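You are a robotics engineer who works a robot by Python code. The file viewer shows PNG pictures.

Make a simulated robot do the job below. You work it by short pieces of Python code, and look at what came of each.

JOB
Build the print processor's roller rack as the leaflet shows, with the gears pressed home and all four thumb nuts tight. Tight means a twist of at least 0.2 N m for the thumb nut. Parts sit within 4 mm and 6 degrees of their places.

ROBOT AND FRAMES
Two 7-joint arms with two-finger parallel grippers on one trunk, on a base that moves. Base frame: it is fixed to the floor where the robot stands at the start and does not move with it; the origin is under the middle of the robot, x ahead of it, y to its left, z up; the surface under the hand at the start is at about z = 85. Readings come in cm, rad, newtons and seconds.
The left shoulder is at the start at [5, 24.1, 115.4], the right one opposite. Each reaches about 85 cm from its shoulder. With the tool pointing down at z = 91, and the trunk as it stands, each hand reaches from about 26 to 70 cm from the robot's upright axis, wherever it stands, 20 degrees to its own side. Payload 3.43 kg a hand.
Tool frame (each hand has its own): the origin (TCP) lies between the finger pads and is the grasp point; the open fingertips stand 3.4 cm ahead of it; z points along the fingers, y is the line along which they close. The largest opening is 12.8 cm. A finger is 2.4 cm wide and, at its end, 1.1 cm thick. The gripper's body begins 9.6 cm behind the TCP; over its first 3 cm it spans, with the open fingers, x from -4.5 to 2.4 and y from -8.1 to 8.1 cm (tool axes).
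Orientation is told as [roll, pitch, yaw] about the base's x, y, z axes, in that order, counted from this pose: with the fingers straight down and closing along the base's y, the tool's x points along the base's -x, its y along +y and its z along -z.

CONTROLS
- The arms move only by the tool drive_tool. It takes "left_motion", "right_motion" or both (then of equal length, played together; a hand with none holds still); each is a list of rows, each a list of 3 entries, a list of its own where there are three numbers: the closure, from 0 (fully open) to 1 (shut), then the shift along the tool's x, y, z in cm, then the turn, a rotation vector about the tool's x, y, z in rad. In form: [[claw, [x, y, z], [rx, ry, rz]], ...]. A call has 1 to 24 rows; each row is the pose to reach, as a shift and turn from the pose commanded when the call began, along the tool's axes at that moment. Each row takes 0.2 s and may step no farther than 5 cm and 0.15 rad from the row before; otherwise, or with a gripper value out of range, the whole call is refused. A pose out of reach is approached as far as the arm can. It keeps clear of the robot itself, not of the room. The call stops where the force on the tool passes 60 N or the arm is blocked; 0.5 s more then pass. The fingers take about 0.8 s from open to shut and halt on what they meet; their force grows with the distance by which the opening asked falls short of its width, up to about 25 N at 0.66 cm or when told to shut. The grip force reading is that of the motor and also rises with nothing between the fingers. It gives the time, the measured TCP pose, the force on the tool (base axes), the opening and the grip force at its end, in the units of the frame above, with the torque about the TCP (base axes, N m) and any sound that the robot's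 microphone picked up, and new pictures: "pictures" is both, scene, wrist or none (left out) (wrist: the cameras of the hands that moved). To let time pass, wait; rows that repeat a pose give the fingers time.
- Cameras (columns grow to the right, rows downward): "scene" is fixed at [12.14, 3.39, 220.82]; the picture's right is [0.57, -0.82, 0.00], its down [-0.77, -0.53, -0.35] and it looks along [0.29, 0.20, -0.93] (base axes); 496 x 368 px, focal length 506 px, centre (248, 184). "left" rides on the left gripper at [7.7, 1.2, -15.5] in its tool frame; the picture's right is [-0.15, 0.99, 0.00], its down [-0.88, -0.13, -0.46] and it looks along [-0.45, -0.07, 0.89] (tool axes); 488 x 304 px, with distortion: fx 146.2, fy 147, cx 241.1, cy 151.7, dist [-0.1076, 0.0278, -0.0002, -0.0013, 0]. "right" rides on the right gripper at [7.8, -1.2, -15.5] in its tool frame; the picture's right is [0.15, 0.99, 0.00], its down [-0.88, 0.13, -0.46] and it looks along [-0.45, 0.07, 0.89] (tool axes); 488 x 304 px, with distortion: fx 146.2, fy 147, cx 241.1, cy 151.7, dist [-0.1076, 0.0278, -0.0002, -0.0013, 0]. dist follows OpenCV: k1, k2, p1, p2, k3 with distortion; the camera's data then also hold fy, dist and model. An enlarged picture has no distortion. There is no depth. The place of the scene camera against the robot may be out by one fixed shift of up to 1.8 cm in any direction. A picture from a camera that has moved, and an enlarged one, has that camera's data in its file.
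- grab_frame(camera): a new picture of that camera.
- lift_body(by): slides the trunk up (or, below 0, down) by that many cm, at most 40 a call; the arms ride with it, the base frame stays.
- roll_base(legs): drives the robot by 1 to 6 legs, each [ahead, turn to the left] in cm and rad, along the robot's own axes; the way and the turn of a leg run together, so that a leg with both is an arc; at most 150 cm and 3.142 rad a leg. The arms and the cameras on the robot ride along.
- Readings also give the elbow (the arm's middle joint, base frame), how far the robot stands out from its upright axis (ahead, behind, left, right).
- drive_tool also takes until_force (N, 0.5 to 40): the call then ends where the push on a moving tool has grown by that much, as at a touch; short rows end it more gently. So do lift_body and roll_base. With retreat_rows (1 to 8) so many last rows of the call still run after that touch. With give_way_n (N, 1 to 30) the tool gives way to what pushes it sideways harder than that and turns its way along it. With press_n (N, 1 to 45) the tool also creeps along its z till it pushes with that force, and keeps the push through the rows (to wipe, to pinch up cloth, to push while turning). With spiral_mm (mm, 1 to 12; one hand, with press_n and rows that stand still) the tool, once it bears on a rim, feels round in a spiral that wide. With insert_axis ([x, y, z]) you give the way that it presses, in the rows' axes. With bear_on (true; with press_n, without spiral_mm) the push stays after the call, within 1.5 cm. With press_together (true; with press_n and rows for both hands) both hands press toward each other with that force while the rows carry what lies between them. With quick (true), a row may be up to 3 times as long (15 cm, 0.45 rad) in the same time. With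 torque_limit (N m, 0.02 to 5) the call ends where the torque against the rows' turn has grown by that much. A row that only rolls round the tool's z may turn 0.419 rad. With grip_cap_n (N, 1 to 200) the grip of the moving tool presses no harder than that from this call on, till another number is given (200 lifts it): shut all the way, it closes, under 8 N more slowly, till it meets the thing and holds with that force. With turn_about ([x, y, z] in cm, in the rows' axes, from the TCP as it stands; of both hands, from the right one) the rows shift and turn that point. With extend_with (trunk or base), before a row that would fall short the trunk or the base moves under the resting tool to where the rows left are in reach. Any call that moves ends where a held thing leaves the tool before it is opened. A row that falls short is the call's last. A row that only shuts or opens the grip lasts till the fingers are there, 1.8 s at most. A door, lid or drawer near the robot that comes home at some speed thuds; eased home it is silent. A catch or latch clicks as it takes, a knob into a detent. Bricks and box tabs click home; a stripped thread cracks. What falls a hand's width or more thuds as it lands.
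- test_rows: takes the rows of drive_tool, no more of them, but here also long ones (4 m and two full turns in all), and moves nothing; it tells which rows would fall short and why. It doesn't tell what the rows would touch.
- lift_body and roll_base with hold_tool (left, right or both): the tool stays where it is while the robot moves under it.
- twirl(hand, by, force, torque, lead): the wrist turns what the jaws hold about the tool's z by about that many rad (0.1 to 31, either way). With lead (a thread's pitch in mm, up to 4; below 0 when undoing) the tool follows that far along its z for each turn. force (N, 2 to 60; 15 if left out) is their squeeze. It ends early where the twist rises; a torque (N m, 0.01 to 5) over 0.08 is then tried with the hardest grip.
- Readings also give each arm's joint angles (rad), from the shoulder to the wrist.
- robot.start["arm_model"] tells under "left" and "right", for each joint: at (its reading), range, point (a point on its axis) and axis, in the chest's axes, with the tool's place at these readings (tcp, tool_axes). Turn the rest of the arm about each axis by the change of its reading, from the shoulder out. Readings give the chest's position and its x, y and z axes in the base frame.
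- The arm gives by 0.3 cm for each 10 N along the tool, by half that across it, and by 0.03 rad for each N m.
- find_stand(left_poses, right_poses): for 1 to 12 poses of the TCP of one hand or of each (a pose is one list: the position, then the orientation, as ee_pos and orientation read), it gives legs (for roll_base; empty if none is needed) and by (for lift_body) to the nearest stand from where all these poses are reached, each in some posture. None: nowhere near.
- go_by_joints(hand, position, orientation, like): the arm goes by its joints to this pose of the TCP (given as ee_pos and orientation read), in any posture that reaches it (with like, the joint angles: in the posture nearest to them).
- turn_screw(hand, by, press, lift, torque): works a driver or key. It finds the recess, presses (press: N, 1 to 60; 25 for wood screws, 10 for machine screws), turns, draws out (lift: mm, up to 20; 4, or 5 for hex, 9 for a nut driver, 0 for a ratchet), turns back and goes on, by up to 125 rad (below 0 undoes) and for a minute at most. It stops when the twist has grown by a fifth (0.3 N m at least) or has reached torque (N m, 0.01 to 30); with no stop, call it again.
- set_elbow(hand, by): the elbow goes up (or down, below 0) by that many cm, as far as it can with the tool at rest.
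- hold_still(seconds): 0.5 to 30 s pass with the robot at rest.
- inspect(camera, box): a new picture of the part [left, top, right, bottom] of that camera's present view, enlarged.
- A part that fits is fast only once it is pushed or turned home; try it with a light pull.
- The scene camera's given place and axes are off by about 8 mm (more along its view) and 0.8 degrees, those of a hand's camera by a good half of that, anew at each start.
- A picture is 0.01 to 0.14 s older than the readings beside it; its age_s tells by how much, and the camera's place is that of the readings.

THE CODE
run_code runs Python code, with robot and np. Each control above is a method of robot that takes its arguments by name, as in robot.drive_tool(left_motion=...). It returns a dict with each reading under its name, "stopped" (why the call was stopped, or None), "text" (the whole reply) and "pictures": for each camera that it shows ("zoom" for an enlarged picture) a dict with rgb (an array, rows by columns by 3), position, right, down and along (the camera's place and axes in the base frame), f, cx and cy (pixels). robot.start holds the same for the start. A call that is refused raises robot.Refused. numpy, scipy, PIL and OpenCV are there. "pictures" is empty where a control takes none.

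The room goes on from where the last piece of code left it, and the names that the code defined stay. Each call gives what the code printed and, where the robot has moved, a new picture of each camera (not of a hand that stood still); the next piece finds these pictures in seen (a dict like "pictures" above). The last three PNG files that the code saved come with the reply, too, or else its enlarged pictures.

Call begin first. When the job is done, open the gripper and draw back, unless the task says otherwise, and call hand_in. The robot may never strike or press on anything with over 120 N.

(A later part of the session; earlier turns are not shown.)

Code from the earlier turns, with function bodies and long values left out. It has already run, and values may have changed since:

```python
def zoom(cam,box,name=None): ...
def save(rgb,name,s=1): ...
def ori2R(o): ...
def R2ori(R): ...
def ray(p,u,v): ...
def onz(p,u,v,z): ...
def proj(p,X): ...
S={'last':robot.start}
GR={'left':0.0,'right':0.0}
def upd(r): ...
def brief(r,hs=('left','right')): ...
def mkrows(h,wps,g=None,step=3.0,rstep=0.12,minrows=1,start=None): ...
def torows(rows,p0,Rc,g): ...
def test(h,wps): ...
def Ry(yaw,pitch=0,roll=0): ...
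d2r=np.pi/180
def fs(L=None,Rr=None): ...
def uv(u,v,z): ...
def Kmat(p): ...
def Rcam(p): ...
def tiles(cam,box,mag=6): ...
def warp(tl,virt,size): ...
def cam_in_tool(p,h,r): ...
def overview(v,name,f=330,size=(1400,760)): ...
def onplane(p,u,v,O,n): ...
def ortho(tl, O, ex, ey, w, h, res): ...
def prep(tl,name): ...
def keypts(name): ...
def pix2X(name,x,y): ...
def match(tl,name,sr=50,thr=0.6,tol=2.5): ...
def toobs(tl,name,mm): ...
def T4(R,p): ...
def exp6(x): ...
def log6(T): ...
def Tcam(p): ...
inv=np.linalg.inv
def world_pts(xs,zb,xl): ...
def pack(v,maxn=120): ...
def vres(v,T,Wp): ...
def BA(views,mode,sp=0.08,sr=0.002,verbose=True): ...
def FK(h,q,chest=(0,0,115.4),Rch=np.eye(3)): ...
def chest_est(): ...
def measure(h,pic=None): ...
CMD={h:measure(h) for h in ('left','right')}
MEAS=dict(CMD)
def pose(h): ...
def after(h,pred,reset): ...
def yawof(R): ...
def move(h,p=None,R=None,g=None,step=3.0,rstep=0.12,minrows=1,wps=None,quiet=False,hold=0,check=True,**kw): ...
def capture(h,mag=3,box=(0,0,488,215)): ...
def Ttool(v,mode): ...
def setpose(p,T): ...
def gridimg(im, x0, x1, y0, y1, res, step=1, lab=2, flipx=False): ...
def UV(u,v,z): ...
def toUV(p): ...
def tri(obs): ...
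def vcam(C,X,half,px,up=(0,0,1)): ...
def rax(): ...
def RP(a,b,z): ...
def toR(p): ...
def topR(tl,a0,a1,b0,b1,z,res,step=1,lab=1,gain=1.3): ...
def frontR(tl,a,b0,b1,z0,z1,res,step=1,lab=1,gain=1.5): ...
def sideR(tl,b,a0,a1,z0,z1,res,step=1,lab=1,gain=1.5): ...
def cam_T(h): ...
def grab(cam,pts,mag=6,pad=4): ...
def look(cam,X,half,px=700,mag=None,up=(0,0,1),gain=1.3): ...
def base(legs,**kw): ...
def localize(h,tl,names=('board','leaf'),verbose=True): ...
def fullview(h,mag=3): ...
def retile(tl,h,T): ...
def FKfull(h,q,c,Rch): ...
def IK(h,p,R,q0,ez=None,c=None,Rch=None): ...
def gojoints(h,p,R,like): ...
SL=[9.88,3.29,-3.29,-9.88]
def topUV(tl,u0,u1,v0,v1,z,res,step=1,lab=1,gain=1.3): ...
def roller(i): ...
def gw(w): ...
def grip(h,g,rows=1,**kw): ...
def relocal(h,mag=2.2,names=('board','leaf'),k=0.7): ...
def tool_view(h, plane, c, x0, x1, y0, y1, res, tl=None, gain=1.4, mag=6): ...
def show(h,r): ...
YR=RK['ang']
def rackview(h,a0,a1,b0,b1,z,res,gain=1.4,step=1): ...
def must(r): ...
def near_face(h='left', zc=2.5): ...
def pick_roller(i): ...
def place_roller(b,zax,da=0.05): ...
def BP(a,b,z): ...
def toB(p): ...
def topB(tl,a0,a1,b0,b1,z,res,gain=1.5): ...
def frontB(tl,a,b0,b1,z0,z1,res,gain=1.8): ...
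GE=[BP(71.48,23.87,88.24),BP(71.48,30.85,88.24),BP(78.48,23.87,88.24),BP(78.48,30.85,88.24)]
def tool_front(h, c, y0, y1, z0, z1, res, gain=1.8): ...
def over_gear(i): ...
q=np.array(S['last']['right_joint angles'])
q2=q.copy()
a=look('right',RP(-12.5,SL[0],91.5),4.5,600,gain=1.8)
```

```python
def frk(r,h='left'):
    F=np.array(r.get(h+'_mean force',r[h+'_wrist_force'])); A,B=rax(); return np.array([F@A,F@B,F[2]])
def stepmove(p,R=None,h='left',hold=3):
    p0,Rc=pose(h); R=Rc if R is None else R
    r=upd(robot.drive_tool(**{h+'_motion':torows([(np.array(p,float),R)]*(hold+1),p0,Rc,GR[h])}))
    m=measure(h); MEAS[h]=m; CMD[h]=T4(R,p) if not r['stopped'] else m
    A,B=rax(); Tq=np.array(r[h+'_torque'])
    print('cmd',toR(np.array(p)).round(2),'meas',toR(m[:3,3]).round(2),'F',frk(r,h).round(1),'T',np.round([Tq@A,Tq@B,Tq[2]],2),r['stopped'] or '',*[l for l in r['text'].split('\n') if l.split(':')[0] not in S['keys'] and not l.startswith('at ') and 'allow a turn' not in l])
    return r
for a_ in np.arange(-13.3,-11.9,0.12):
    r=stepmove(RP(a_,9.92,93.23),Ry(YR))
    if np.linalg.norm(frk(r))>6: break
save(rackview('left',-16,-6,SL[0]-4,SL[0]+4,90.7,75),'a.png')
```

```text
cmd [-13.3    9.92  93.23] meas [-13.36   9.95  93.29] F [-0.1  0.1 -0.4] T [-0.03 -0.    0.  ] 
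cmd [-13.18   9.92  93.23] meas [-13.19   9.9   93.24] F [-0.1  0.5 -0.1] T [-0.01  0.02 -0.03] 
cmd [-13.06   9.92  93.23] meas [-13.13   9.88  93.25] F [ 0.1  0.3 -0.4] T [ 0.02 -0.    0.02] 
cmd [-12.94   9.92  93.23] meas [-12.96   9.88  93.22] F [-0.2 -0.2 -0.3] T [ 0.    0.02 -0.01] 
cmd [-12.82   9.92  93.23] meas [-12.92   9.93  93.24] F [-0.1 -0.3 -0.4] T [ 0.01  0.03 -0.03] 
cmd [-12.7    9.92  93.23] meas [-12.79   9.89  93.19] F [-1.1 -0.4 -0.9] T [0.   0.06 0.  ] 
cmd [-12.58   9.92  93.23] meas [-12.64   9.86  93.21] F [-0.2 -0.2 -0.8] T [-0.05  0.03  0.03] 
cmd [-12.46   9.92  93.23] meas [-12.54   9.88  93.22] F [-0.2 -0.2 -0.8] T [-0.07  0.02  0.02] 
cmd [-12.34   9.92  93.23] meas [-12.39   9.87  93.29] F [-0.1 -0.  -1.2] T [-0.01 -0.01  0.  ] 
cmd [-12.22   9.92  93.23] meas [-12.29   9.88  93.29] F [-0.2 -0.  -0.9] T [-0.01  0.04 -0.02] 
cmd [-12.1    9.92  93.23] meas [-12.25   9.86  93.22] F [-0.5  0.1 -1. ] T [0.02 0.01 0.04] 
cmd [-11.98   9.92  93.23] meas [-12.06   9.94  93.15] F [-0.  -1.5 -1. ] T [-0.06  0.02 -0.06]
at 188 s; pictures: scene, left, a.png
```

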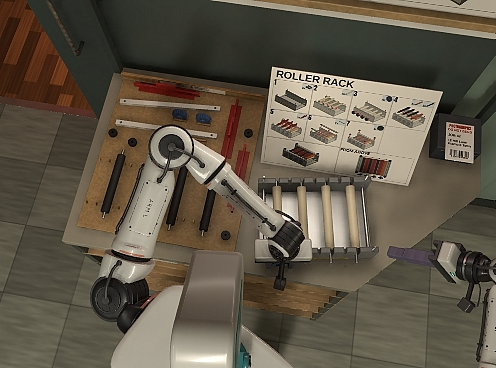

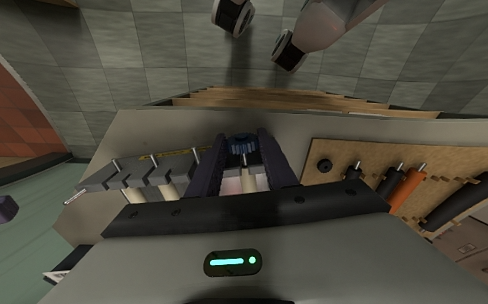

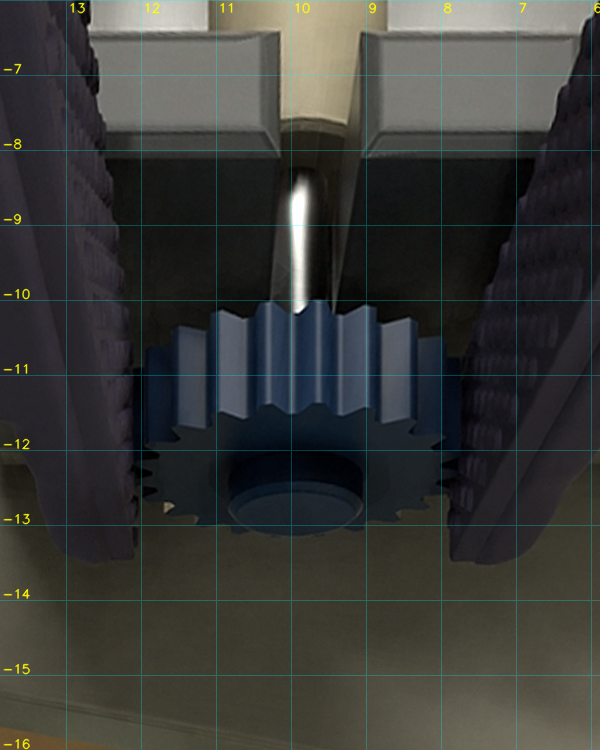

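```python
for a_ in np.arange(-11.88,-11.0,0.08):
    r=stepmove(RP(a_,9.94,93.25),Ry(YR))
    if np.linalg.norm(frk(r))>9: break
a=look('right',RP(-11.5,SL[0],91.5),4.5,750,gain=1.8)
save(np.hstack([a['rgb'],rackview('left',-16,-6,SL[0]-4,SL[0]+4,90.7,75)]),'a.png')
save(np.vstack([rackview('scene',8,11,-15.5,15.5,93.9,48),rackview('scene',-11,-8,-15.5,15.5,93.9,48)]),'b.png')
```

```text
cmd [-11.88   9.94  93.25] meas [-11.96   9.91  93.12] F [-0.4 -0.7 -0.8] T [-0.01  0.02  0.01] 
cmd [-11.8    9.94  93.25] meas [-11.88   9.93  93.08] F [ 0.5 -0.  -0.2] T [0.05 0.02 0.02] 
cmd [-11.72   9.94  93.25] meas [-11.78   9.86  93.18] F [-0.1 -0.5 -1.4] T [-0.01  0.01  0.  ] 
cmd [-11.64   9.94  93.25] meas [-11.78   9.86  93.17] F [ 0.1 -0.3 -0.7] T [ 0.   -0.03 -0.03] 
cmd [-11.56   9.94  93.25] meas [-11.76   9.91  93.18] F [-2.7 -0.  -1.1] T [0.01 0.01 0.07]  heard: snap
cmd [-11.48   9.94  93.25] meas [-11.72   9.91  93.26] F [-4.1  0.3 -1.3] T [0.01 0.13 0.05] 
cmd [-11.4    9.94  93.25] meas [-11.73   9.92  93.25] F [-5.8 -0.  -0.8] T [-0.02  0.05  0.05] 
cmd [-11.32   9.94  93.25] meas [-11.73   9.92  93.25] F [-5.8 -0.2 -1.1] T [-0.01  0.08  0.08] 
cmd [-11.24   9.94  93.25] meas [-11.73   9.91  93.28] F [-8.2 -0.3 -0.4] T [-0.02  0.04  0.09] 
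cmd [-11.16   9.94  93.25] meas [-11.72   9.89  93.28] F [-9.9 -0.5 -0.3] T [-0.03  0.08  0.08]
at 197 s; pictures: scene, left, a.png, b.png
```

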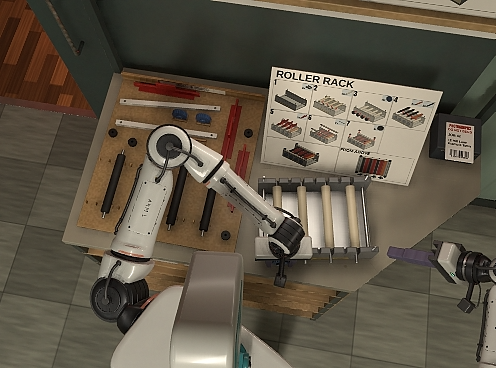

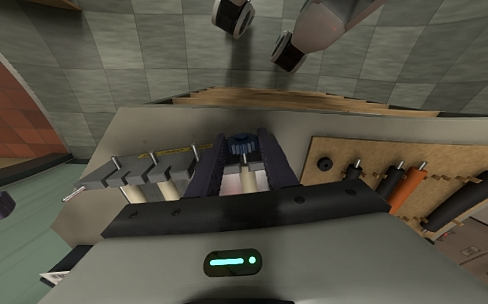

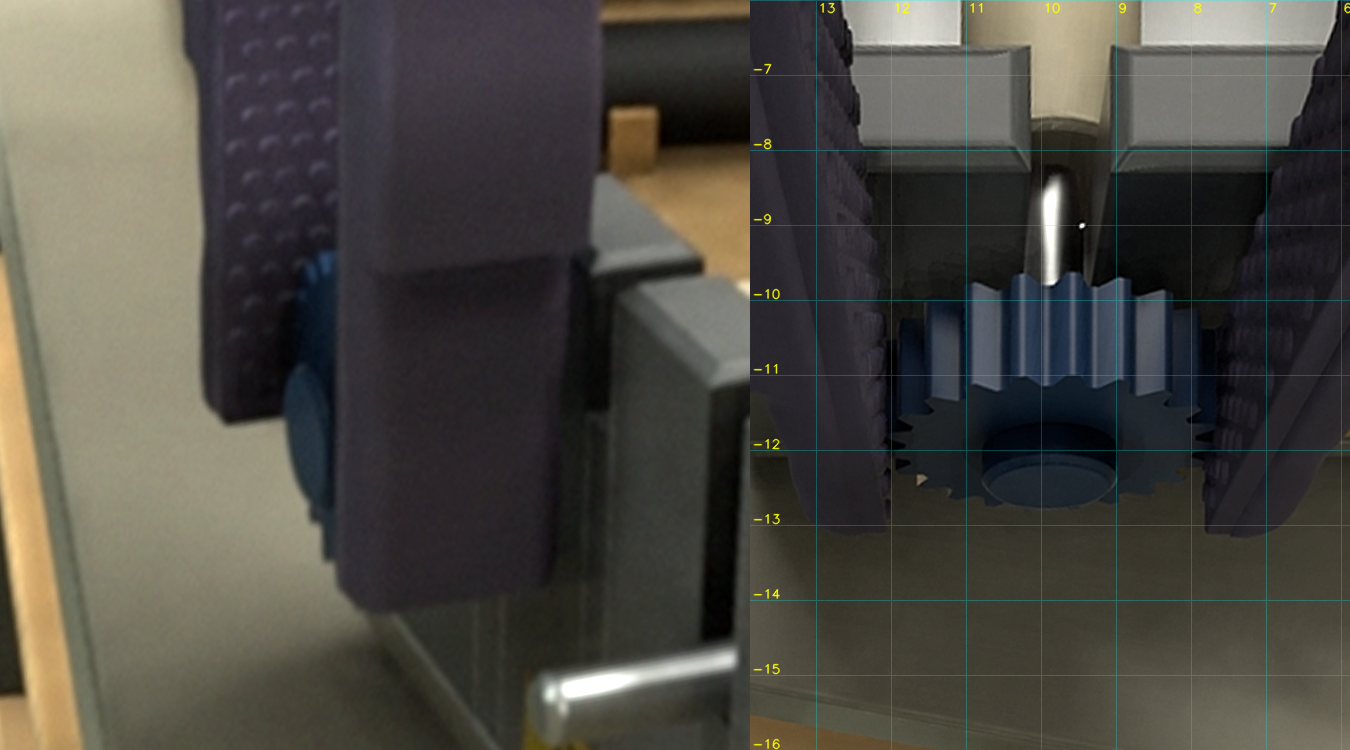

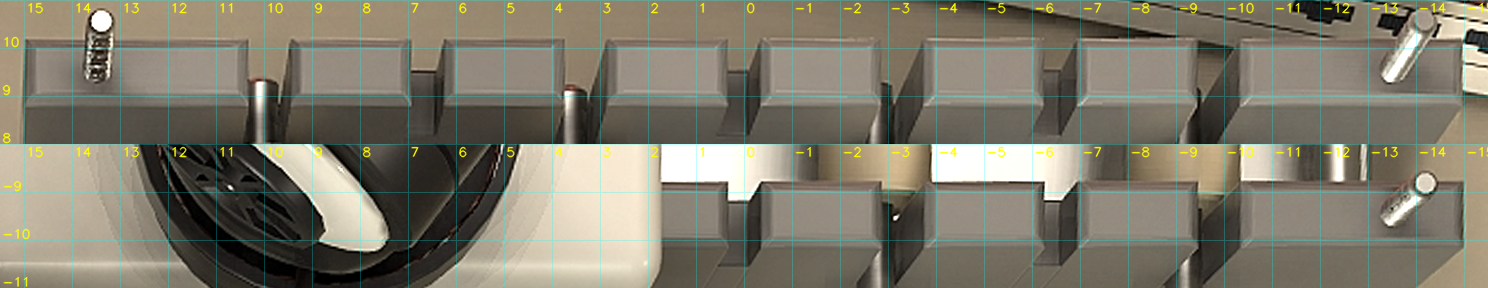

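```python
for a_ in [-11.7,-11.95,-12.15,-12.3,-12.4,-12.5,-12.6,-12.7]:
    r=stepmove(RP(a_,9.94,93.25),Ry(YR))
    if frk(r)[0]>3: break
save(rackview('left',-16,-6,SL[0]-4,SL[0]+4,90.7,75),'a.png')
```

```text
cmd [-11.7    9.94  93.25] meas [-11.78   9.88  93.22] F [ 0.2  0.  -1.5] T [ 0.01  0.04 -0.03] 
cmd [-11.95   9.94  93.25] meas [-12.05   9.86  93.18] F [ 0.6 -0.  -1. ] T [-0.03  0.02  0.01] 
cmd [-12.15   9.94  93.25] meas [-12.06   9.84  93.16] F [ 3.7  0.1 -1. ] T [0.02 0.05 0.05]
at 199 s; pictures: scene, a.png
```

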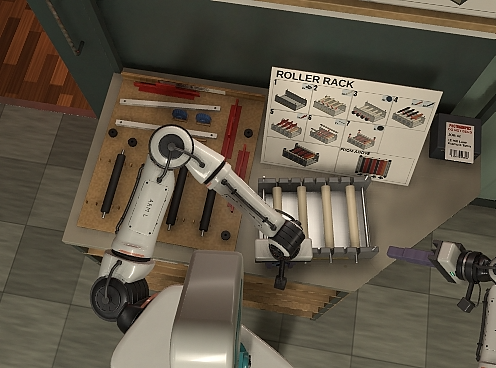

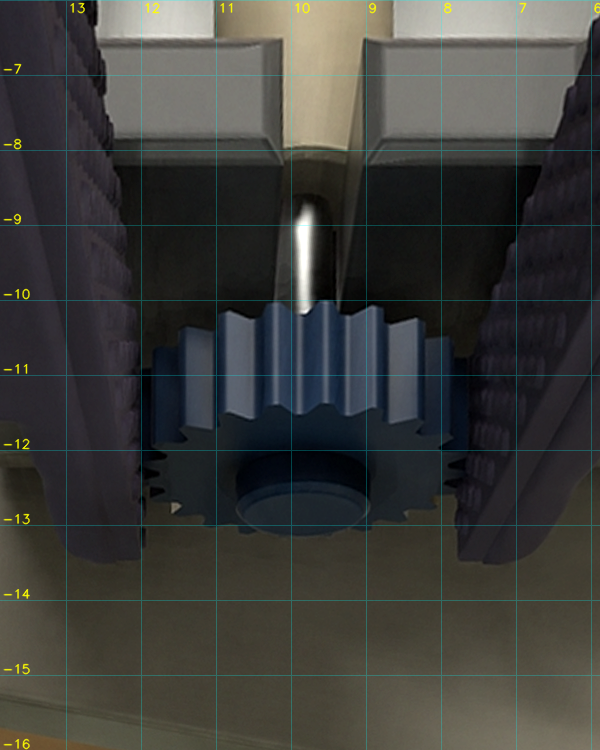

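```python
def release_gear(b,a_mid):
    stepmove(RP(a_mid,b,93.25),Ry(YR))
    grip('left',gw(5.0))
    must(move('left',wps=[(RP(a_mid-0.3,b,94.5),None),(RP(a_mid-0.8,b,102),None)],step=1.5))
release_gear(9.94,-11.8)
i0=rackview('left',-16,-6,SL[0]-4,SL[0]+4,90.7,70)
def pick_gear(i):
    G=over_gear(i)
    grip('left',1.0)
    T=relocal('left'); g=(inv(MEAS['left'])@np.r_[GE[i],1])[:3]; print('gear in tool',g)
    must(move('left',G+[0,0,5.5],step=1.0,hold=2))
    im=tool_front('left',-g[0]-0.6,-4,4,-6,4,70)
    return g,im
g,im=pick_gear(1); save(np.hstack([i0,im]),'a.png')
```

```text
cmd [-11.8    9.94  93.25] meas [-11.83   9.83  93.15] F [-0.3 -0.  -1.2] T [-0.   -0.04 -0.03] 
t=201.0 left stop=None p=[39.07 11.71 93.17] rk=[-11.81   9.9   93.17] o=[-0.33  0.15 35.18] err=[ 0.01 -0.03 -0.08] Frk=[-0.1 -0.2 -0.3] T=[-0.03, -0.02, 0.0] w=5.05 gf=0.0
t=202.8 left stop=None p=[ 38.42  11.18 101.93] rk=[-12.65   9.84 101.93] o=[-0.39  0.15 35.14] err=[ 0.02 -0.11 -0.07] Frk=[ 0.3 -0.6  0.2] T=[0.0, -0.04, 0.03] w=5.05 gf=0.0
loc 568 seen-meas [ 0.0627  0.0295 -0.0448] [-0.0002  0.0003  0.0014] rms 0.5412975794130254 seen-cmd [-0.05    0.0061 -0.04  ]
t=208.0 left stop=None p=[52.75 56.73 94.98] rk=[25.32 38.81 94.98] o=[ 0.24  0.02 23.77] err=[-0.06  0.03  0.14] Frk=[0.2 0.7 1.1] T=[0.01, -0.03, 0.01] w=5.43 gf=0.0
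t=210.0 left stop=None p=[52.78 56.72 90.88] rk=[25.34 38.77 90.88] o=[ 0.22  0.   23.72] err=[-0.02  0.01  0.14] Frk=[-0.8  0.3 -0.8] T=[-0.03, -0.03, -0.03] w=5.43 gf=0.1
t=211.4 left stop=None p=[52.78 56.72 90.88] rk=[25.33 38.78 90.88] o=[ 0.23 -0.   23.71] err=[-0.02  0.01  0.1 ] Frk=[-0.1 -0.1  0.2] T=[0.0, 0.02, -0.02] w=4.24 gf=24.8
loc 400 seen-meas [0.0309 0.0156 0.0104] [-0.0011 -0.0002  0.0005] rms 0.7044016904051332 seen-cmd [0.0123 0.0228 0.0881]
gear in tool [-0.388  -0.0401  2.6494]
t=212.5 left stop=None p=[52.7  56.74 93.77] rk=[25.29 38.84 93.77] o=[ 0.3  -0.02 23.62] err=[-0.11  0.04  0.03] Frk=[-0.1  0.2 -0.1] T=[0.0, 0.0, -0.04] w=4.24 gf=24.9
at 213 s; pictures: scene, left, a.png
```

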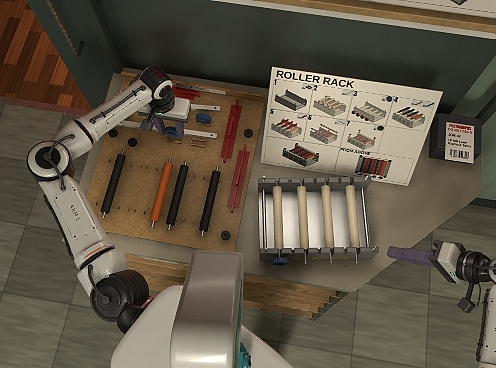

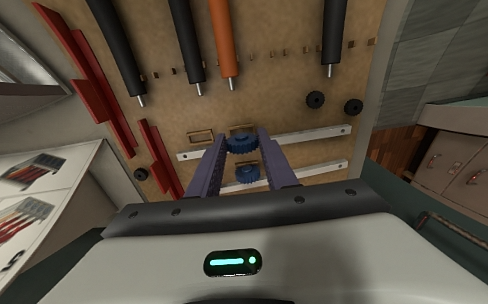

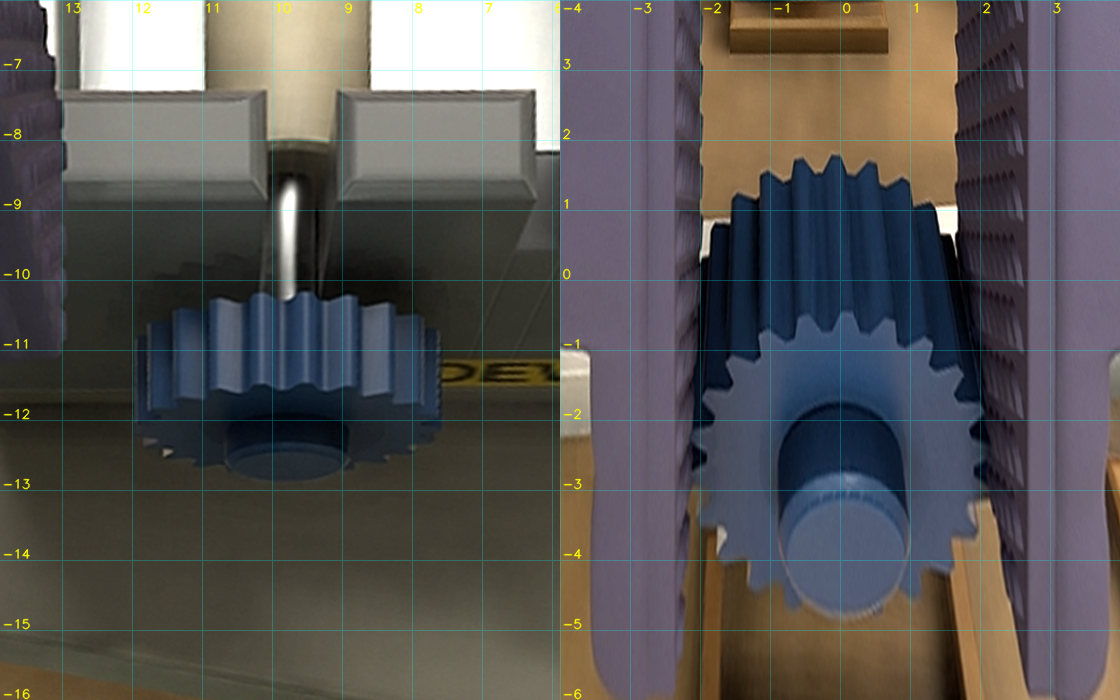

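```python
def line_up(b,g):
    p,_=pose('left'); z=90.68+g[2]; c=-g[0]+0.6
    must(move('left',wps=[([p[0],p[1],103],None),(RP(-14.4,b,103),Ry(YR)),(RP(-14.4,b,z+0.5),None)],quiet=True))
    relocal('left')
    must(move('left',RP(-12.75-c,b,z),Ry(YR),step=0.5))
    T=relocal('left'); print(toR(MEAS['left'][:3,3]))
    return z,c,rackview('left',-16,-6,b-4,b+4,90.7,75,gain=1.8)
z,c,im=line_up(SL[1],g); save(im,'a.png')
```

```text
loc 125 seen-meas [-0.0897  0.0807  0.0595] [0.0005 0.0001 0.0001] rms 0.44964935763754343 seen-cmd [-0.114   0.1308  0.1906]
t=219.4 left stop=None p=[41.4   5.16 93.17] rk=[-13.69   3.21  93.17] o=[-0.24  0.12 35.15] err=[ 0.09 -0.04 -0.16] Frk=[ 0.1 -0.7  0.5] T=[-0.01, 0.01, -0.02] w=4.24 gf=24.7
loc 125 seen-meas [0.003  0.1687 0.0206] [0.0001 0.0001 0.0004] rms 0.4223737983799001 seen-cmd [ 0.0711  0.1395 -0.0992]
[-13.5866   3.3421  93.1903]
at 219 s; pictures: scene, left, a.png
```

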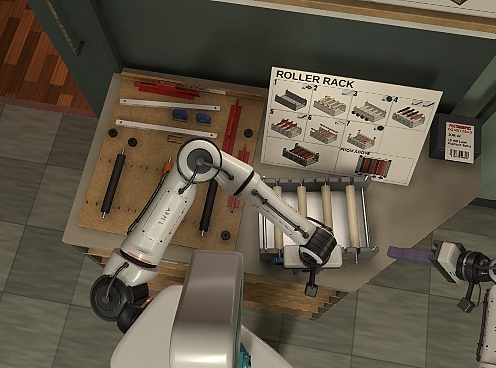

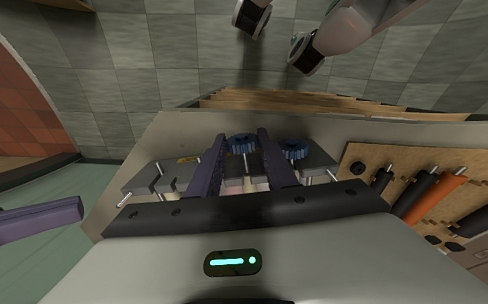

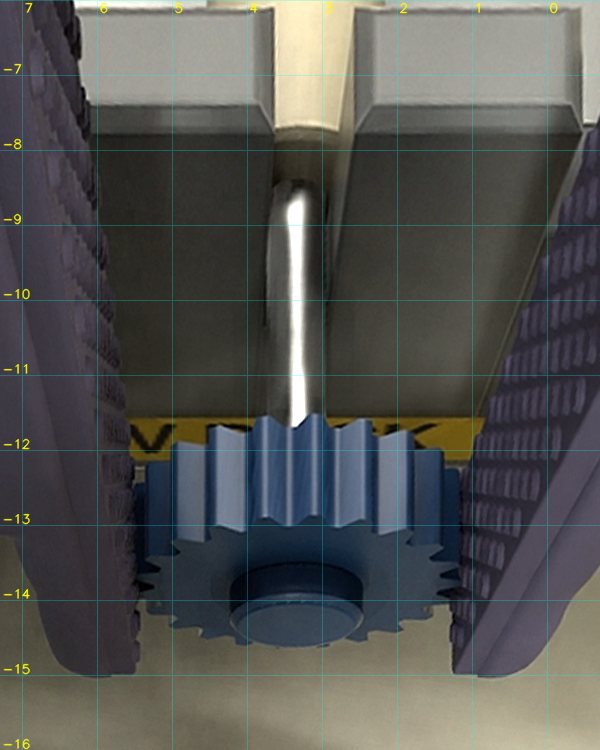

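```python
def press_gear(b,z,c):
    snap=False; a0=-12.1-c
    a_=a0-0.2
    while a_<a0+2.1:
        r=stepmove(RP(a_,b,z),Ry(YR)); F=frk(r); snap|='snap' in r['text']
        am=toR(MEAS['left'][:3,3])[0]
        if am<a0+1.0 and np.linalg.norm(F)>5: print('resists early'); return False
        if np.linalg.norm(F)>8.5: break
        a_+=0.2 if a_<a0+1.0 else 0.12
    home=toR(MEAS['left'][:3,3])[0]; print('home at',home+c,'snap',snap)
    if not snap: return False
    for d in (0.0,0.25,0.37,0.47,0.57):
        r=stepmove(RP(home-d,b,z),Ry(YR))
        if frk(r)[0]>2.5: break
    else: print('no hold'); return False
    stepmove(RP(home-0.1,b,z),Ry(YR))
    grip('left',gw(5.0))
    must(move('left',wps=[(RP(home-0.4,b,z+1.3),None),(RP(home-0.9,b,102),None)],step=1.5))
    return True
ok=press_gear(3.33,z+0.02,c); print(ok)
save(rackview('left',-16,-6,SL[1]-5,SL[1]+10,90.7,70,gain=1.8),'a.png')
```

```text
cmd [-13.29   3.33  93.35] meas [-13.45   3.27  93.31] F [-0.1 -0.  -0.2] T [ 0.02 -0.05  0.  ] 
cmd [-13.09   3.33  93.35] meas [-13.23   3.19  93.26] F [-0.1 -0.2 -0.4] T [-0.04  0.   -0.01] 
cmd [-12.89   3.33  93.35] meas [-12.97   3.22  93.25] F [-0.  -0.2 -0.5] T [-0.02 -0.01  0.01] 
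cmd [-12.69   3.33  93.35] meas [-12.82   3.23  93.22] F [ 0.2 -0.1 -0.3] T [-0.03 -0.    0.  ] 
cmd [-12.49   3.33  93.35] meas [-12.56   3.14  93.24] F [ 0.2 -0.1 -0.3] T [ 0.02 -0.01 -0.01] 
cmd [-12.29   3.33  93.35] meas [-12.36   3.21  93.27] F [-0.3  0.1 -1.4] T [-0.03 -0.01  0.  ] 
cmd [-12.09   3.33  93.35] meas [-12.29   3.19  93.3 ] F [ 0.2 -0.5 -0.3] T [ 0.02 -0.   -0.01] 
cmd [-11.89   3.33  93.35] meas [-11.89   3.19  93.32] F [-0.1  0.  -1.2] T [ 0.03 -0.02  0.  ] 
cmd [-11.77   3.33  93.35] meas [-11.92   3.15  93.37] F [-0.1 -0.1 -0.7] T [ 0.01 -0.02  0.01] 
cmd [-11.65   3.33  93.35] meas [-11.84   3.14  93.43] F [-0.9  0.4 -1.1] T [-0.    0.03  0.  ] 
cmd [-11.53   3.33  93.35] meas [-11.85   3.14  93.41] F [-2.8  0.1 -0.7] T [-0.02  0.05 -0.05]  heard: snap
cmd [-11.41   3.33  93.35] meas [-11.83   3.15  93.41] F [-5.8  0.2 -1.1] T [0.   0.14 0.03] 
cmd [-11.29   3.33  93.35] meas [-11.83   3.18  93.45] F [-8.1  0.  -1. ] T [0.02 0.19 0.03] 
cmd [-11.17   3.33  93.35] meas [-11.81   3.18  93.46] F [-10.5  -0.1  -0.7] T [ 0.02  0.1  -0.02] 
home at -10.817467421445597 snap True
cmd [-11.81   3.33  93.35] meas [-11.83   3.19  93.37] F [ 0.2  0.7 -1.6] T [0.02 0.12 0.01] 
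cmd [-12.06   3.33  93.35] meas [-12.14   3.14  93.32] F [ 1.4  0.6 -2.2] T [ 0.    0.12 -0.02] 
cmd [-12.18   3.33  93.35] meas [-12.09   3.15  93.3 ] F [ 4.6  0.5 -0.5] T [0.02 0.06 0.03] 
cmd [-11.91   3.33  93.35] meas [-12.06   3.24  93.27] F [-0.2 -0.2 -0.3] T [ 0.    0.07 -0.03] 
t=236.8 left stop=None p=[42.69  6.11 93.26] rk=[-12.08   3.24  93.26] o=[ 0.26 -0.08 35.46] err=[-0.09 -0.18 -0.08] Frk=[-0.2 -0.1  0. ] T=[0.0, -0.01, -0.02] w=5.05 gf=0.1
t=238.5 left stop=None p=[ 42.19   5.75 102.05] rk=[-12.7    3.23 102.05] o=[ 0.08 -0.05 35.35] err=[ 0.06 -0.08  0.05] Frk=[-0.1 -0.7  1.3] T=[0.03, 0.05, -0.03] w=5.05 gf=0.0
True
at 238 s; pictures: scene, left, a.png
```

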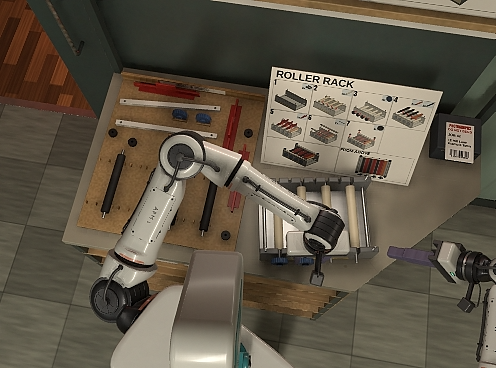

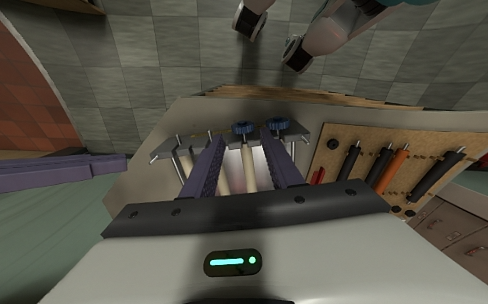

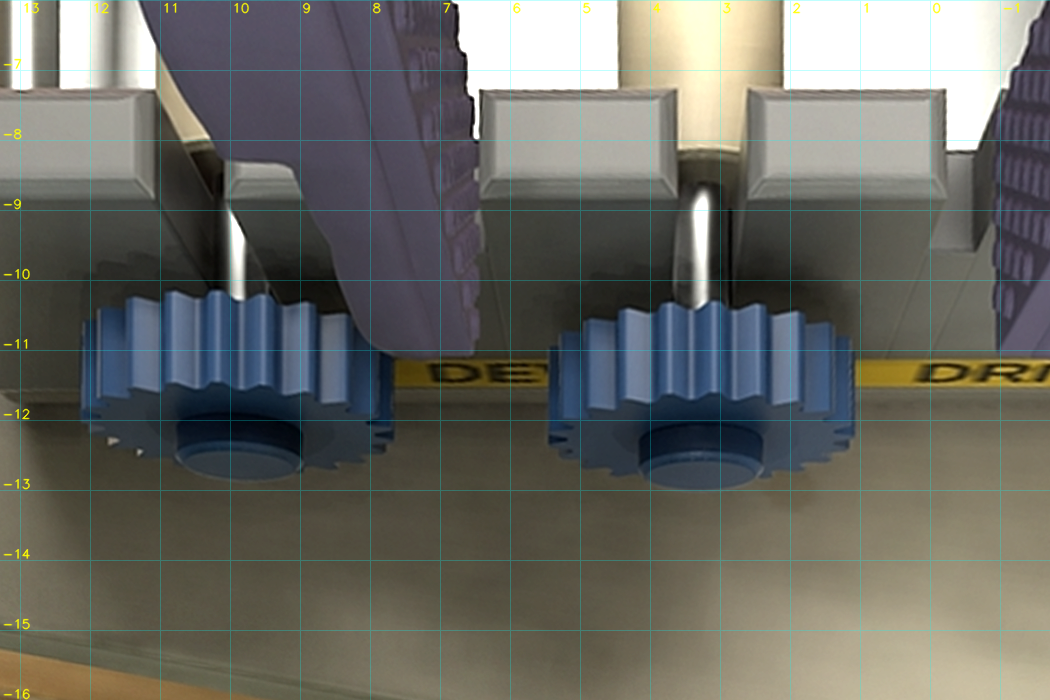

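```python
must(move('right',wps=[(RP(-16,-24,106),Ry(0.1,0,40*d2r)),([38,-28,108],Ry(0,0,0.2))]))
g,i1=pick_gear(2)
z,c,im=line_up(SL[2],g); save(np.hstack([np.pad(i1,((0,50),(0,0),(0,0))),im]),'a.png')
```

```text
t=241.0 right stop=None p=[ 38.01 -28.19 108.08] rk=[-35.68 -22.09 108.08] o=[11.61 -0.25 -0.12] err=[ 0.01 -0.19  0.08] Frk=[-0.8 -0.1 -0.2] T=[0.0, 0.03, -0.03] w=0.0 gf=19.6
loc 585 seen-meas [-0.0391 -0.0665  0.1345] [0.0011 0.0017 0.0025] rms 0.5753481017843621 seen-cmd [-0.0896 -0.093   0.0311]
t=246.6 left stop=None p=[62.16 53.14 94.74] rk=[30.94 30.44 94.74] o=[-0.08 -0.01 23.34] err=[ 0.15  0.03 -0.1 ] Frk=[-0.9 -1.1  0.1] T=[0.01, 0.0, -0.02] w=5.44 gf=0.0
t=248.6 left stop=None p=[61.96 53.12 90.56] rk=[30.76 30.54 90.56] o=[-0.03  0.06 23.29] err=[-0.05  0.01 -0.18] Frk=[-0.4  0.5  0. ] T=[0.01, -0.01, 0.04] w=5.44 gf=0.1
t=249.6 left stop=None p=[61.97 53.11 90.56] rk=[30.77 30.53 90.56] o=[-0.04  0.05 23.29] err=[-0.03  0.   -0.13] Frk=[-0.1  0.1 -0.1] T=[0.02, 0.03, -0.02] w=4.22 gf=24.8
loc 499 seen-meas [-0.033  -0.0057  0.1603] [-0.      0.0017  0.    ] rms 0.6714922583948132 seen-cmd [-0.0584 -0.004   0.0609]
gear in tool [-0.48   -0.0265  2.4822]
t=251.1 left stop=None p=[62.1  53.08 93.75] rk=[30.86 30.44 93.75] o=[ 0.01 -0.01 23.3 ] err=[ 0.08 -0.02  0.01] Frk=[ 0.3 -0.1 -0.3] T=[0.01, 0.03, 0.0] w=4.22 gf=24.9
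loc 127 seen-meas [ 0.0117  0.0608 -0.0205] [-0.      0.0002  0.0007] rms 0.3951437689244199 seen-cmd [ 0.1808 -0.0515  0.0433]
t=258.0 left stop=None p=[45.03 -0.37 93.06] rk=[-13.91  -3.41  93.06] o=[ 0.1   0.16 35.25] err=[ 0.01 -0.14 -0.1 ] Frk=[-0.4 -0.2  0. ] T=[0.0, -0.02, 0.02] w=4.22 gf=25.3
loc 125 seen-meas [0.0098 0.0948 0.1111] [-0.0001  0.     -0.0001] rms 0.3567737629272828 seen-cmd [ 0.0143 -0.011   0.0368]
[-13.8438  -3.3369  93.1741]
at 258 s; pictures: scene, right, left, a.png
```

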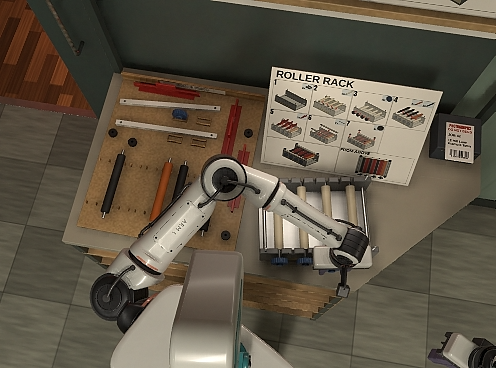

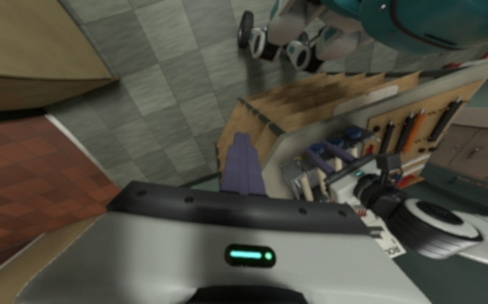

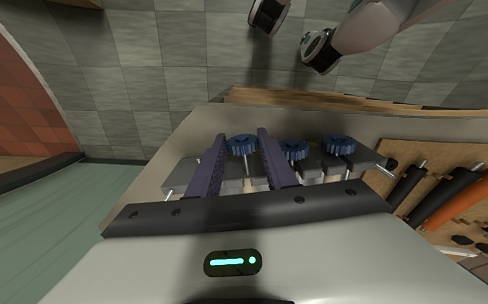

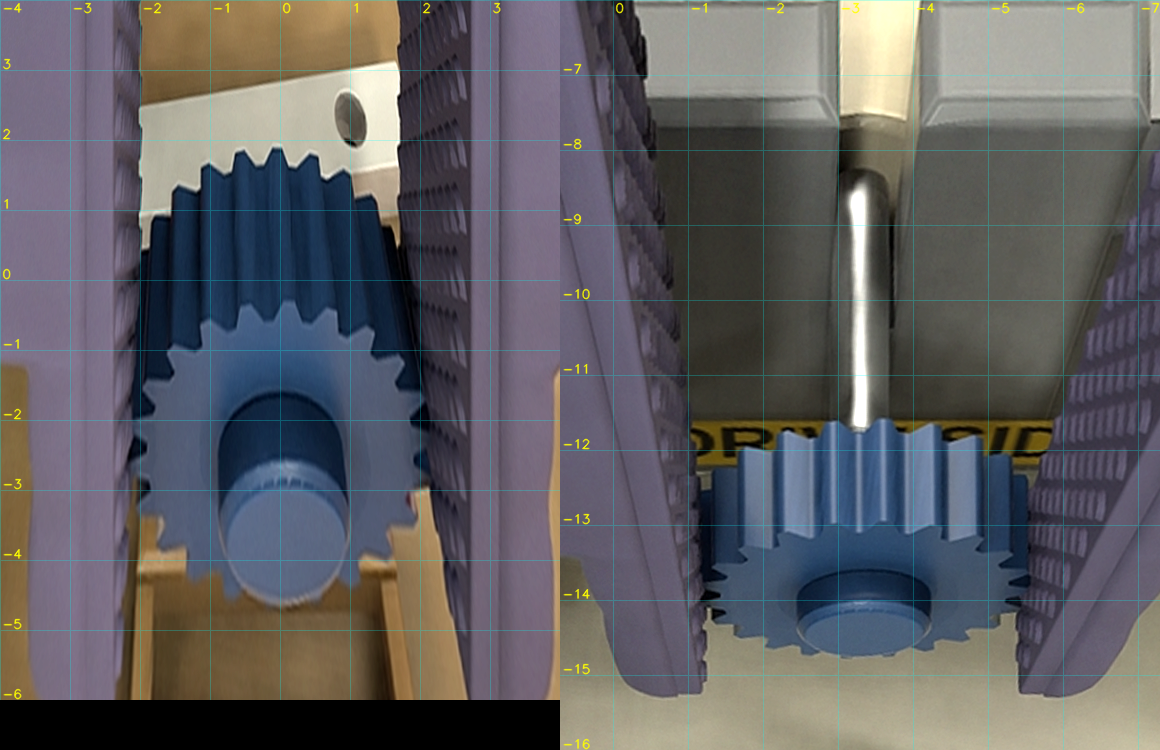

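```python
ok=press_gear(-3.26,z+0.02,c); print(ok)
if ok:
    g,i1=pick_gear(3)
    z,c,im=line_up(SL[3],g); save(np.hstack([np.pad(i1,((0,50),(0,0),(0,0))),im]),'a.png')
```

```text
cmd [-13.38  -3.26  93.18] meas [-13.35  -3.3   93.18] F [ 0.1  0.2 -0.1] T [ 0.01  0.01 -0.01] 
cmd [-13.18  -3.26  93.18] meas [-13.15  -3.19  93.19] F [-0.1 -0.   0.3] T [0.02 0.02 0.03] 
cmd [-12.98  -3.26  93.18] meas [-13.09  -3.24  93.14] F [-2.7  0.2  0. ] T [ 0.02  0.05 -0.03] 
cmd [-12.78  -3.26  93.18] meas [-13.06  -3.23  93.17] F [-5.  -0.2 -0.2] T [-0.02  0.15 -0.05] 
resists early
False
at 262 s; pictures: scene, left
```

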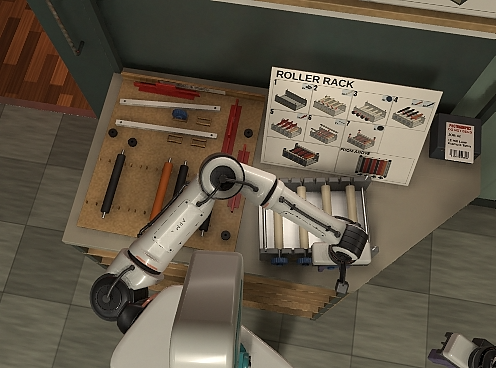

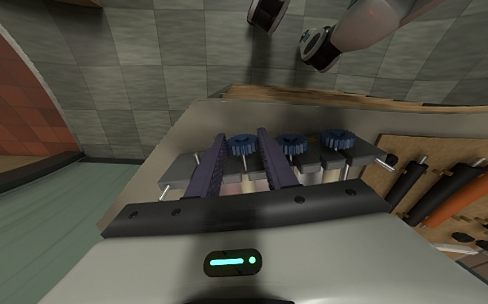

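```python
i1=rackview('left',-15.5,-8,SL[2]-2.5,SL[2]+2.5,90.7,110,gain=1.8)
stepmove(RP(-13.2,-3.26,93.18),Ry(YR))
T=relocal('left',k=0); print(toR(MEAS['left'][:3,3]))
i2=rackview('left',-15.5,-8,SL[2]-2.5,SL[2]+2.5,90.7,110,gain=1.8); save(np.hstack([i1,i2]),'a.png')
```

```text
cmd [-13.2   -3.26  93.18] meas [-13.26  -3.19  93.22] F [-0.1  0.1 -0.3] T [0.02 0.01 0.01] 
loc 128 seen-meas [0.0685 0.1341 0.0376] [-0.0003  0.      0.0013] rms 0.4128619892867743 seen-cmd [-0.0198  0.1587  0.0741]
[-13.1247  -3.119   93.2541]
at 263 s; pictures: scene, a.png
```

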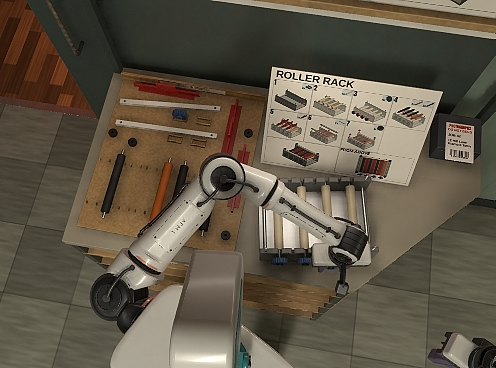

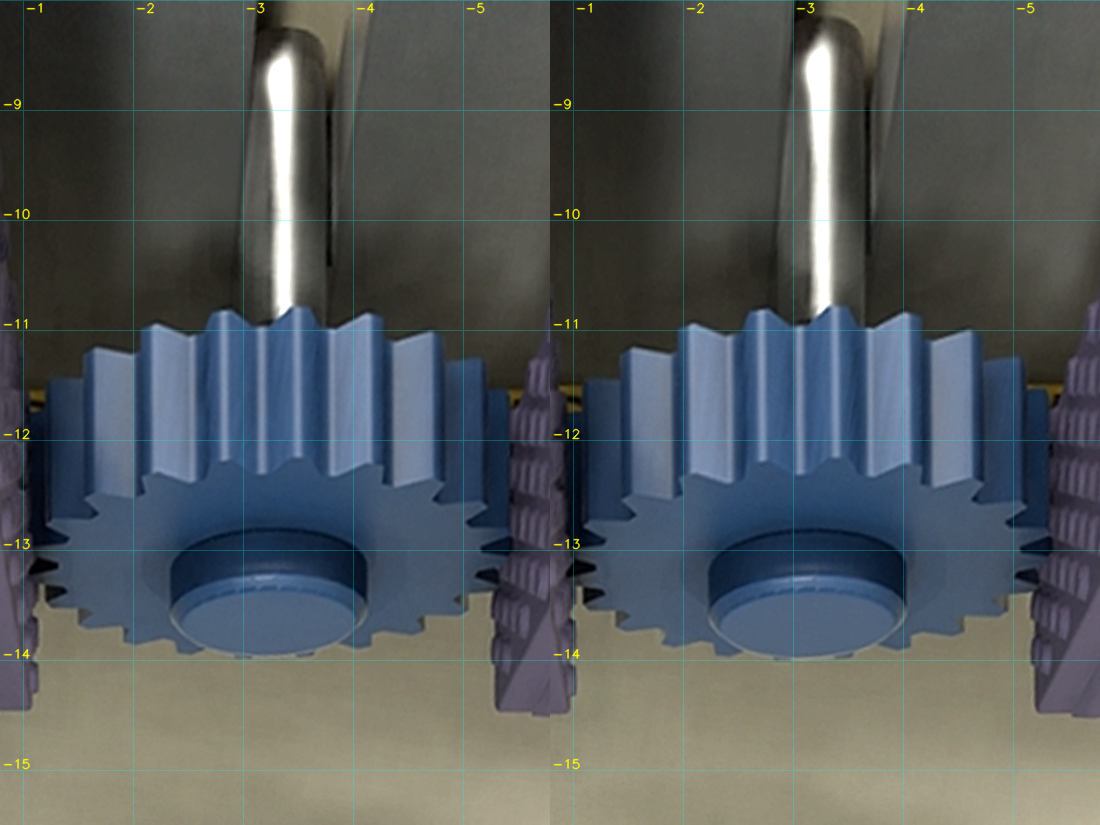

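```python
stepmove(RP(-13.4,-3.39,93.16),Ry(YR))
stepmove(RP(-13.2,-3.39,93.16),Ry(YR))
T=relocal('left',k=0); print(toR(MEAS['left'][:3,3]))
i2=rackview('left',-15.5,-8,SL[2]-2.5,SL[2]+2.5,90.7,110,gain=1.8); save(i2,'a.png')
```

```text
cmd [-13.4   -3.39  93.16] meas [-13.45  -3.29  93.15] F [-0.1 -0.3 -0.5] T [-0.01  0.01  0.01] 
cmd [-13.2   -3.39  93.16] meas [-13.17  -3.27  93.12] F [-0.3 -0.   0.1] T [-0.03  0.02  0.02] 
loc 127 seen-meas [-0.0314  0.0609  0.112 ] [-0.0006  0.0002  0.0013] rms 0.4080042332921542 seen-cmd [-0.0775  0.1758  0.068 ]
[-13.162   -3.2017  93.228 ]
at 264 s; pictures: scene, a.png
```

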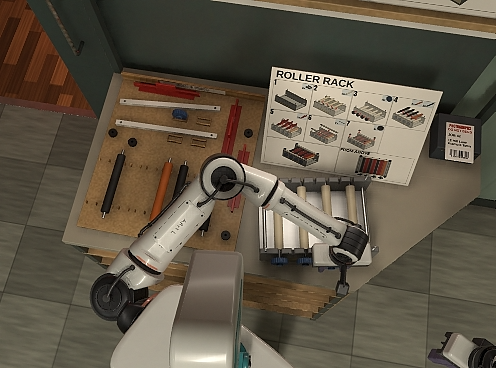

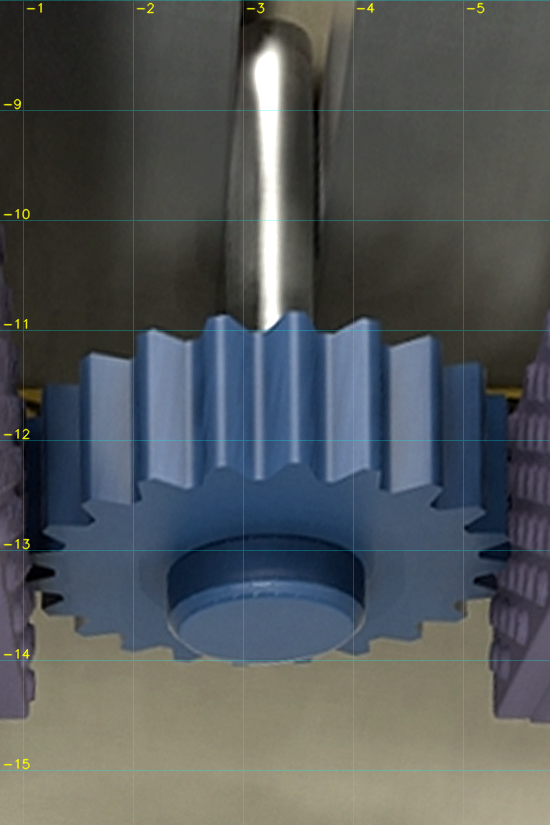

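```python
def press_gear(b,z,c,start=-0.2):
    snap=False; a0=-12.1-c
    a_=a0+start
    while a_<a0+2.1:
        r=stepmove(RP(a_,b,z),Ry(YR)); F=frk(r); snap|='snap' in r['text']
        am=toR(MEAS['left'][:3,3])[0]
        if am<a0+1.0 and np.linalg.norm(F)>4: print('resists early'); return False
        if np.linalg.norm(F)>8.5: break
        a_+=0.2 if a_<a0+1.0 else 0.12
    home=toR(MEAS['left'][:3,3])[0]; print('home at',home+c,'snap',snap)
    if not snap: return False
    for d in (0.0,0.25,0.37,0.47,0.57):
        r=stepmove(RP(home-d,b,z),Ry(YR))
        if frk(r)[0]>2.5: break
    else: print('no hold'); return False
    stepmove(RP(home+0.02,b,z),Ry(YR))
    grip('left',gw(5.0))
    must(move('left',wps=[(RP(home-0.4,b,z+1.3),None),(RP(home-0.9,b,102),None)],step=1.5))
    return True
ok=press_gear(-3.41,93.15,c,start=0.15); print(ok)
if ok:
    g,i1=pick_gear(3)
    z,c,im=line_up(SL[3],g); save(np.hstack([np.pad(i1,((0,50),(0,0),(0,0))),im]),'a.png')
```

```text
cmd [-13.03  -3.41  93.15] meas [-13.06  -3.29  93.12] F [-0.2  0.3  0.2] T [0.01 0.02 0.04] 
cmd [-12.83  -3.41  93.15] meas [-12.86  -3.32  93.12] F [-0.3 -0.9 -1.1] T [-0.01 -0.01  0.01] 
cmd [-12.63  -3.41  93.15] meas [-12.63  -3.33  93.21] F [-0.  -0.4 -0.8] T [-0.02 -0.03  0.  ] 
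cmd [-12.43  -3.41  93.15] meas [-12.46  -3.38  93.15] F [-0.1 -0.2 -0.6] T [0.03 0.03 0.01] 
cmd [-12.23  -3.41  93.15] meas [-12.27  -3.35  93.15] F [-0.3 -0.2 -1. ] T [-0.01  0.03  0.01] 
cmd [-12.03  -3.41  93.15] meas [-12.08  -3.34  93.15] F [-0.3 -0.2 -0.9] T [ 0.01 -0.01  0.  ] 
cmd [-11.91  -3.41  93.15] meas [-11.88  -3.38  93.17] F [-0.5  0.2 -1.1] T [ 0.02  0.01 -0.01] 
cmd [-11.79  -3.41  93.15] meas [-11.84  -3.34  93.21] F [-3.2  0.1 -1.7] T [ 0.    0.19 -0.06]  heard: snap
cmd [-11.67  -3.41  93.15] meas [-11.85  -3.34  93.26] F [-4.7  0.1 -1.2] T [-0.01  0.17 -0.04] 
cmd [-11.55  -3.41  93.15] meas [-11.84  -3.35  93.22] F [-6.4 -0.  -0.9] T [ 0.05  0.14 -0.01] 
cmd [-11.43  -3.41  93.15] meas [-11.81  -3.34  93.2 ] F [-7.4  0.4 -0.5] T [-0.03  0.12 -0.01] 
cmd [-11.31  -3.41  93.15] meas [-11.84  -3.28  93.17] F [-9.5 -1.  -0.8] T [-0.02  0.05 -0.05] 
home at -10.761994555385762 snap True
cmd [-11.84  -3.41  93.15] meas [-11.9   -3.37  93.17] F [-2.8 -0.2 -1.6] T [-0.01  0.21 -0.08] 
cmd [-12.09  -3.41  93.15] meas [-12.08  -3.32  93.07] F [ 0.3 -0.6 -1.2] T [-0.05  0.12 -0.08] 
cmd [-12.21  -3.41  93.15] meas [-12.18  -3.35  93.17] F [ 0.5 -0.2 -2.1] T [-0.03  0.15 -0.07] 
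cmd [-12.31  -3.41  93.15] meas [-12.18  -3.35  93.17] F [ 2.  -0.4 -2.5] T [-0.03  0.15 -0.09] 
cmd [-12.41  -3.41  93.15] meas [-12.23  -3.33  93.14] F [ 4.  -0.4 -2.9] T [-0.01  0.13 -0.07] 
cmd [-11.82  -3.41  93.15] meas [-11.86  -3.44  93.14] F [-1.   0.1 -1. ] T [ 0.01  0.05 -0.05] 
t=281.3 left stop=None p=[46.78  0.91 93.07] rk=[-11.73  -3.37  93.07] o=[ 0.17 -0.29 35.27] err=[ 0.05  0.08 -0.08] Frk=[-1.5  0.  -0.1] T=[0.0, 0.0, -0.03] w=5.02 gf=0.1
t=283.2 left stop=None p=[ 45.93   0.38 102.21] rk=[-12.74  -3.31 102.21] o=[ 0.14 -0.24 35.21] err=[-0.06  0.09  0.21] Frk=[ 0.7  1.1 -0.2] T=[0.02, 0.03, 0.0] w=5.02 gf=0.1
True
loc 493 seen-meas [0.035  0.0188 0.0568] [-0.0001  0.0004  0.0017] rms 0.6019249285454663 seen-cmd [ 0.0431 -0.0696 -0.0025]
t=289.6 left stop=None p=[59.29 59.54 94.79] rk=[32.28 37.33 94.79] o=[ 0.27 -0.02 23.26] err=[ 0.07  0.03 -0.05] Frk=[0.1 0.1 0.8] T=[0.02, -0.01, 0.0] w=5.43 gf=0.0
t=291.8 left stop=None p=[59.22 59.44 90.68] rk=[32.17 37.29 90.68] o=[ 0.23 -0.01 23.28] err=[-0.01 -0.06 -0.06] Frk=[ 0.6  0.5 -0.5] T=[0.04, -0.01, 0.02] w=5.43 gf=0.1
t=292.9 left stop=None p=[59.25 59.45 90.71] rk=[32.2  37.28 90.71] o=[ 0.22 -0.01 23.28] err=[ 0.03 -0.04 -0.02] Frk=[0.  0.1 0. ] T=[-0.02, 0.0, -0.02] w=4.24 gf=24.7
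loc 455 seen-meas [-0.0305 -0.0035  0.0848] [0.0004 0.0005 0.0007] rms 0.6789427105965276 seen-cmd [-0.0106 -0.0336  0.0728]
gear in tool [-0.4294  0.0467  2.5535]
t=293.9 left stop=None p=[59.15 59.67 93.65] rk=[32.25 37.52 93.65] o=[ 0.28 -0.05 23.27] err=[-0.07  0.17 -0.09] Frk=[-0.3 -0.4  0.2] T=[0.0, 0.01, -0.02] w=4.24 gf=24.9
loc 108 seen-meas [-0.0713  0.0759  0.0171] [ 0.0001 -0.      0.0001] rms 0.30690010805790174 seen-cmd [-0.1109  0.1203  0.0086]
t=301.6 left stop=None p=[48.97 -5.58 93.25] rk=[-13.69  -9.94  93.25] o=[-0.06  0.11 35.19] err=[0.1  0.01 0.02] Frk=[ 0.1  0.1 -0.8] T=[-0.02, -0.02, -0.01] w=4.24 gf=25.0
loc 102 seen-meas [-0.0178  0.0151  0.1419] [-0.0002  0.0003  0.0005] rms 0.33364031221516177 seen-cmd [0.0596 0.0192 0.1572]
[-13.6977  -9.9125  93.3959]
at 302 s; pictures: scene, left, a.png
```

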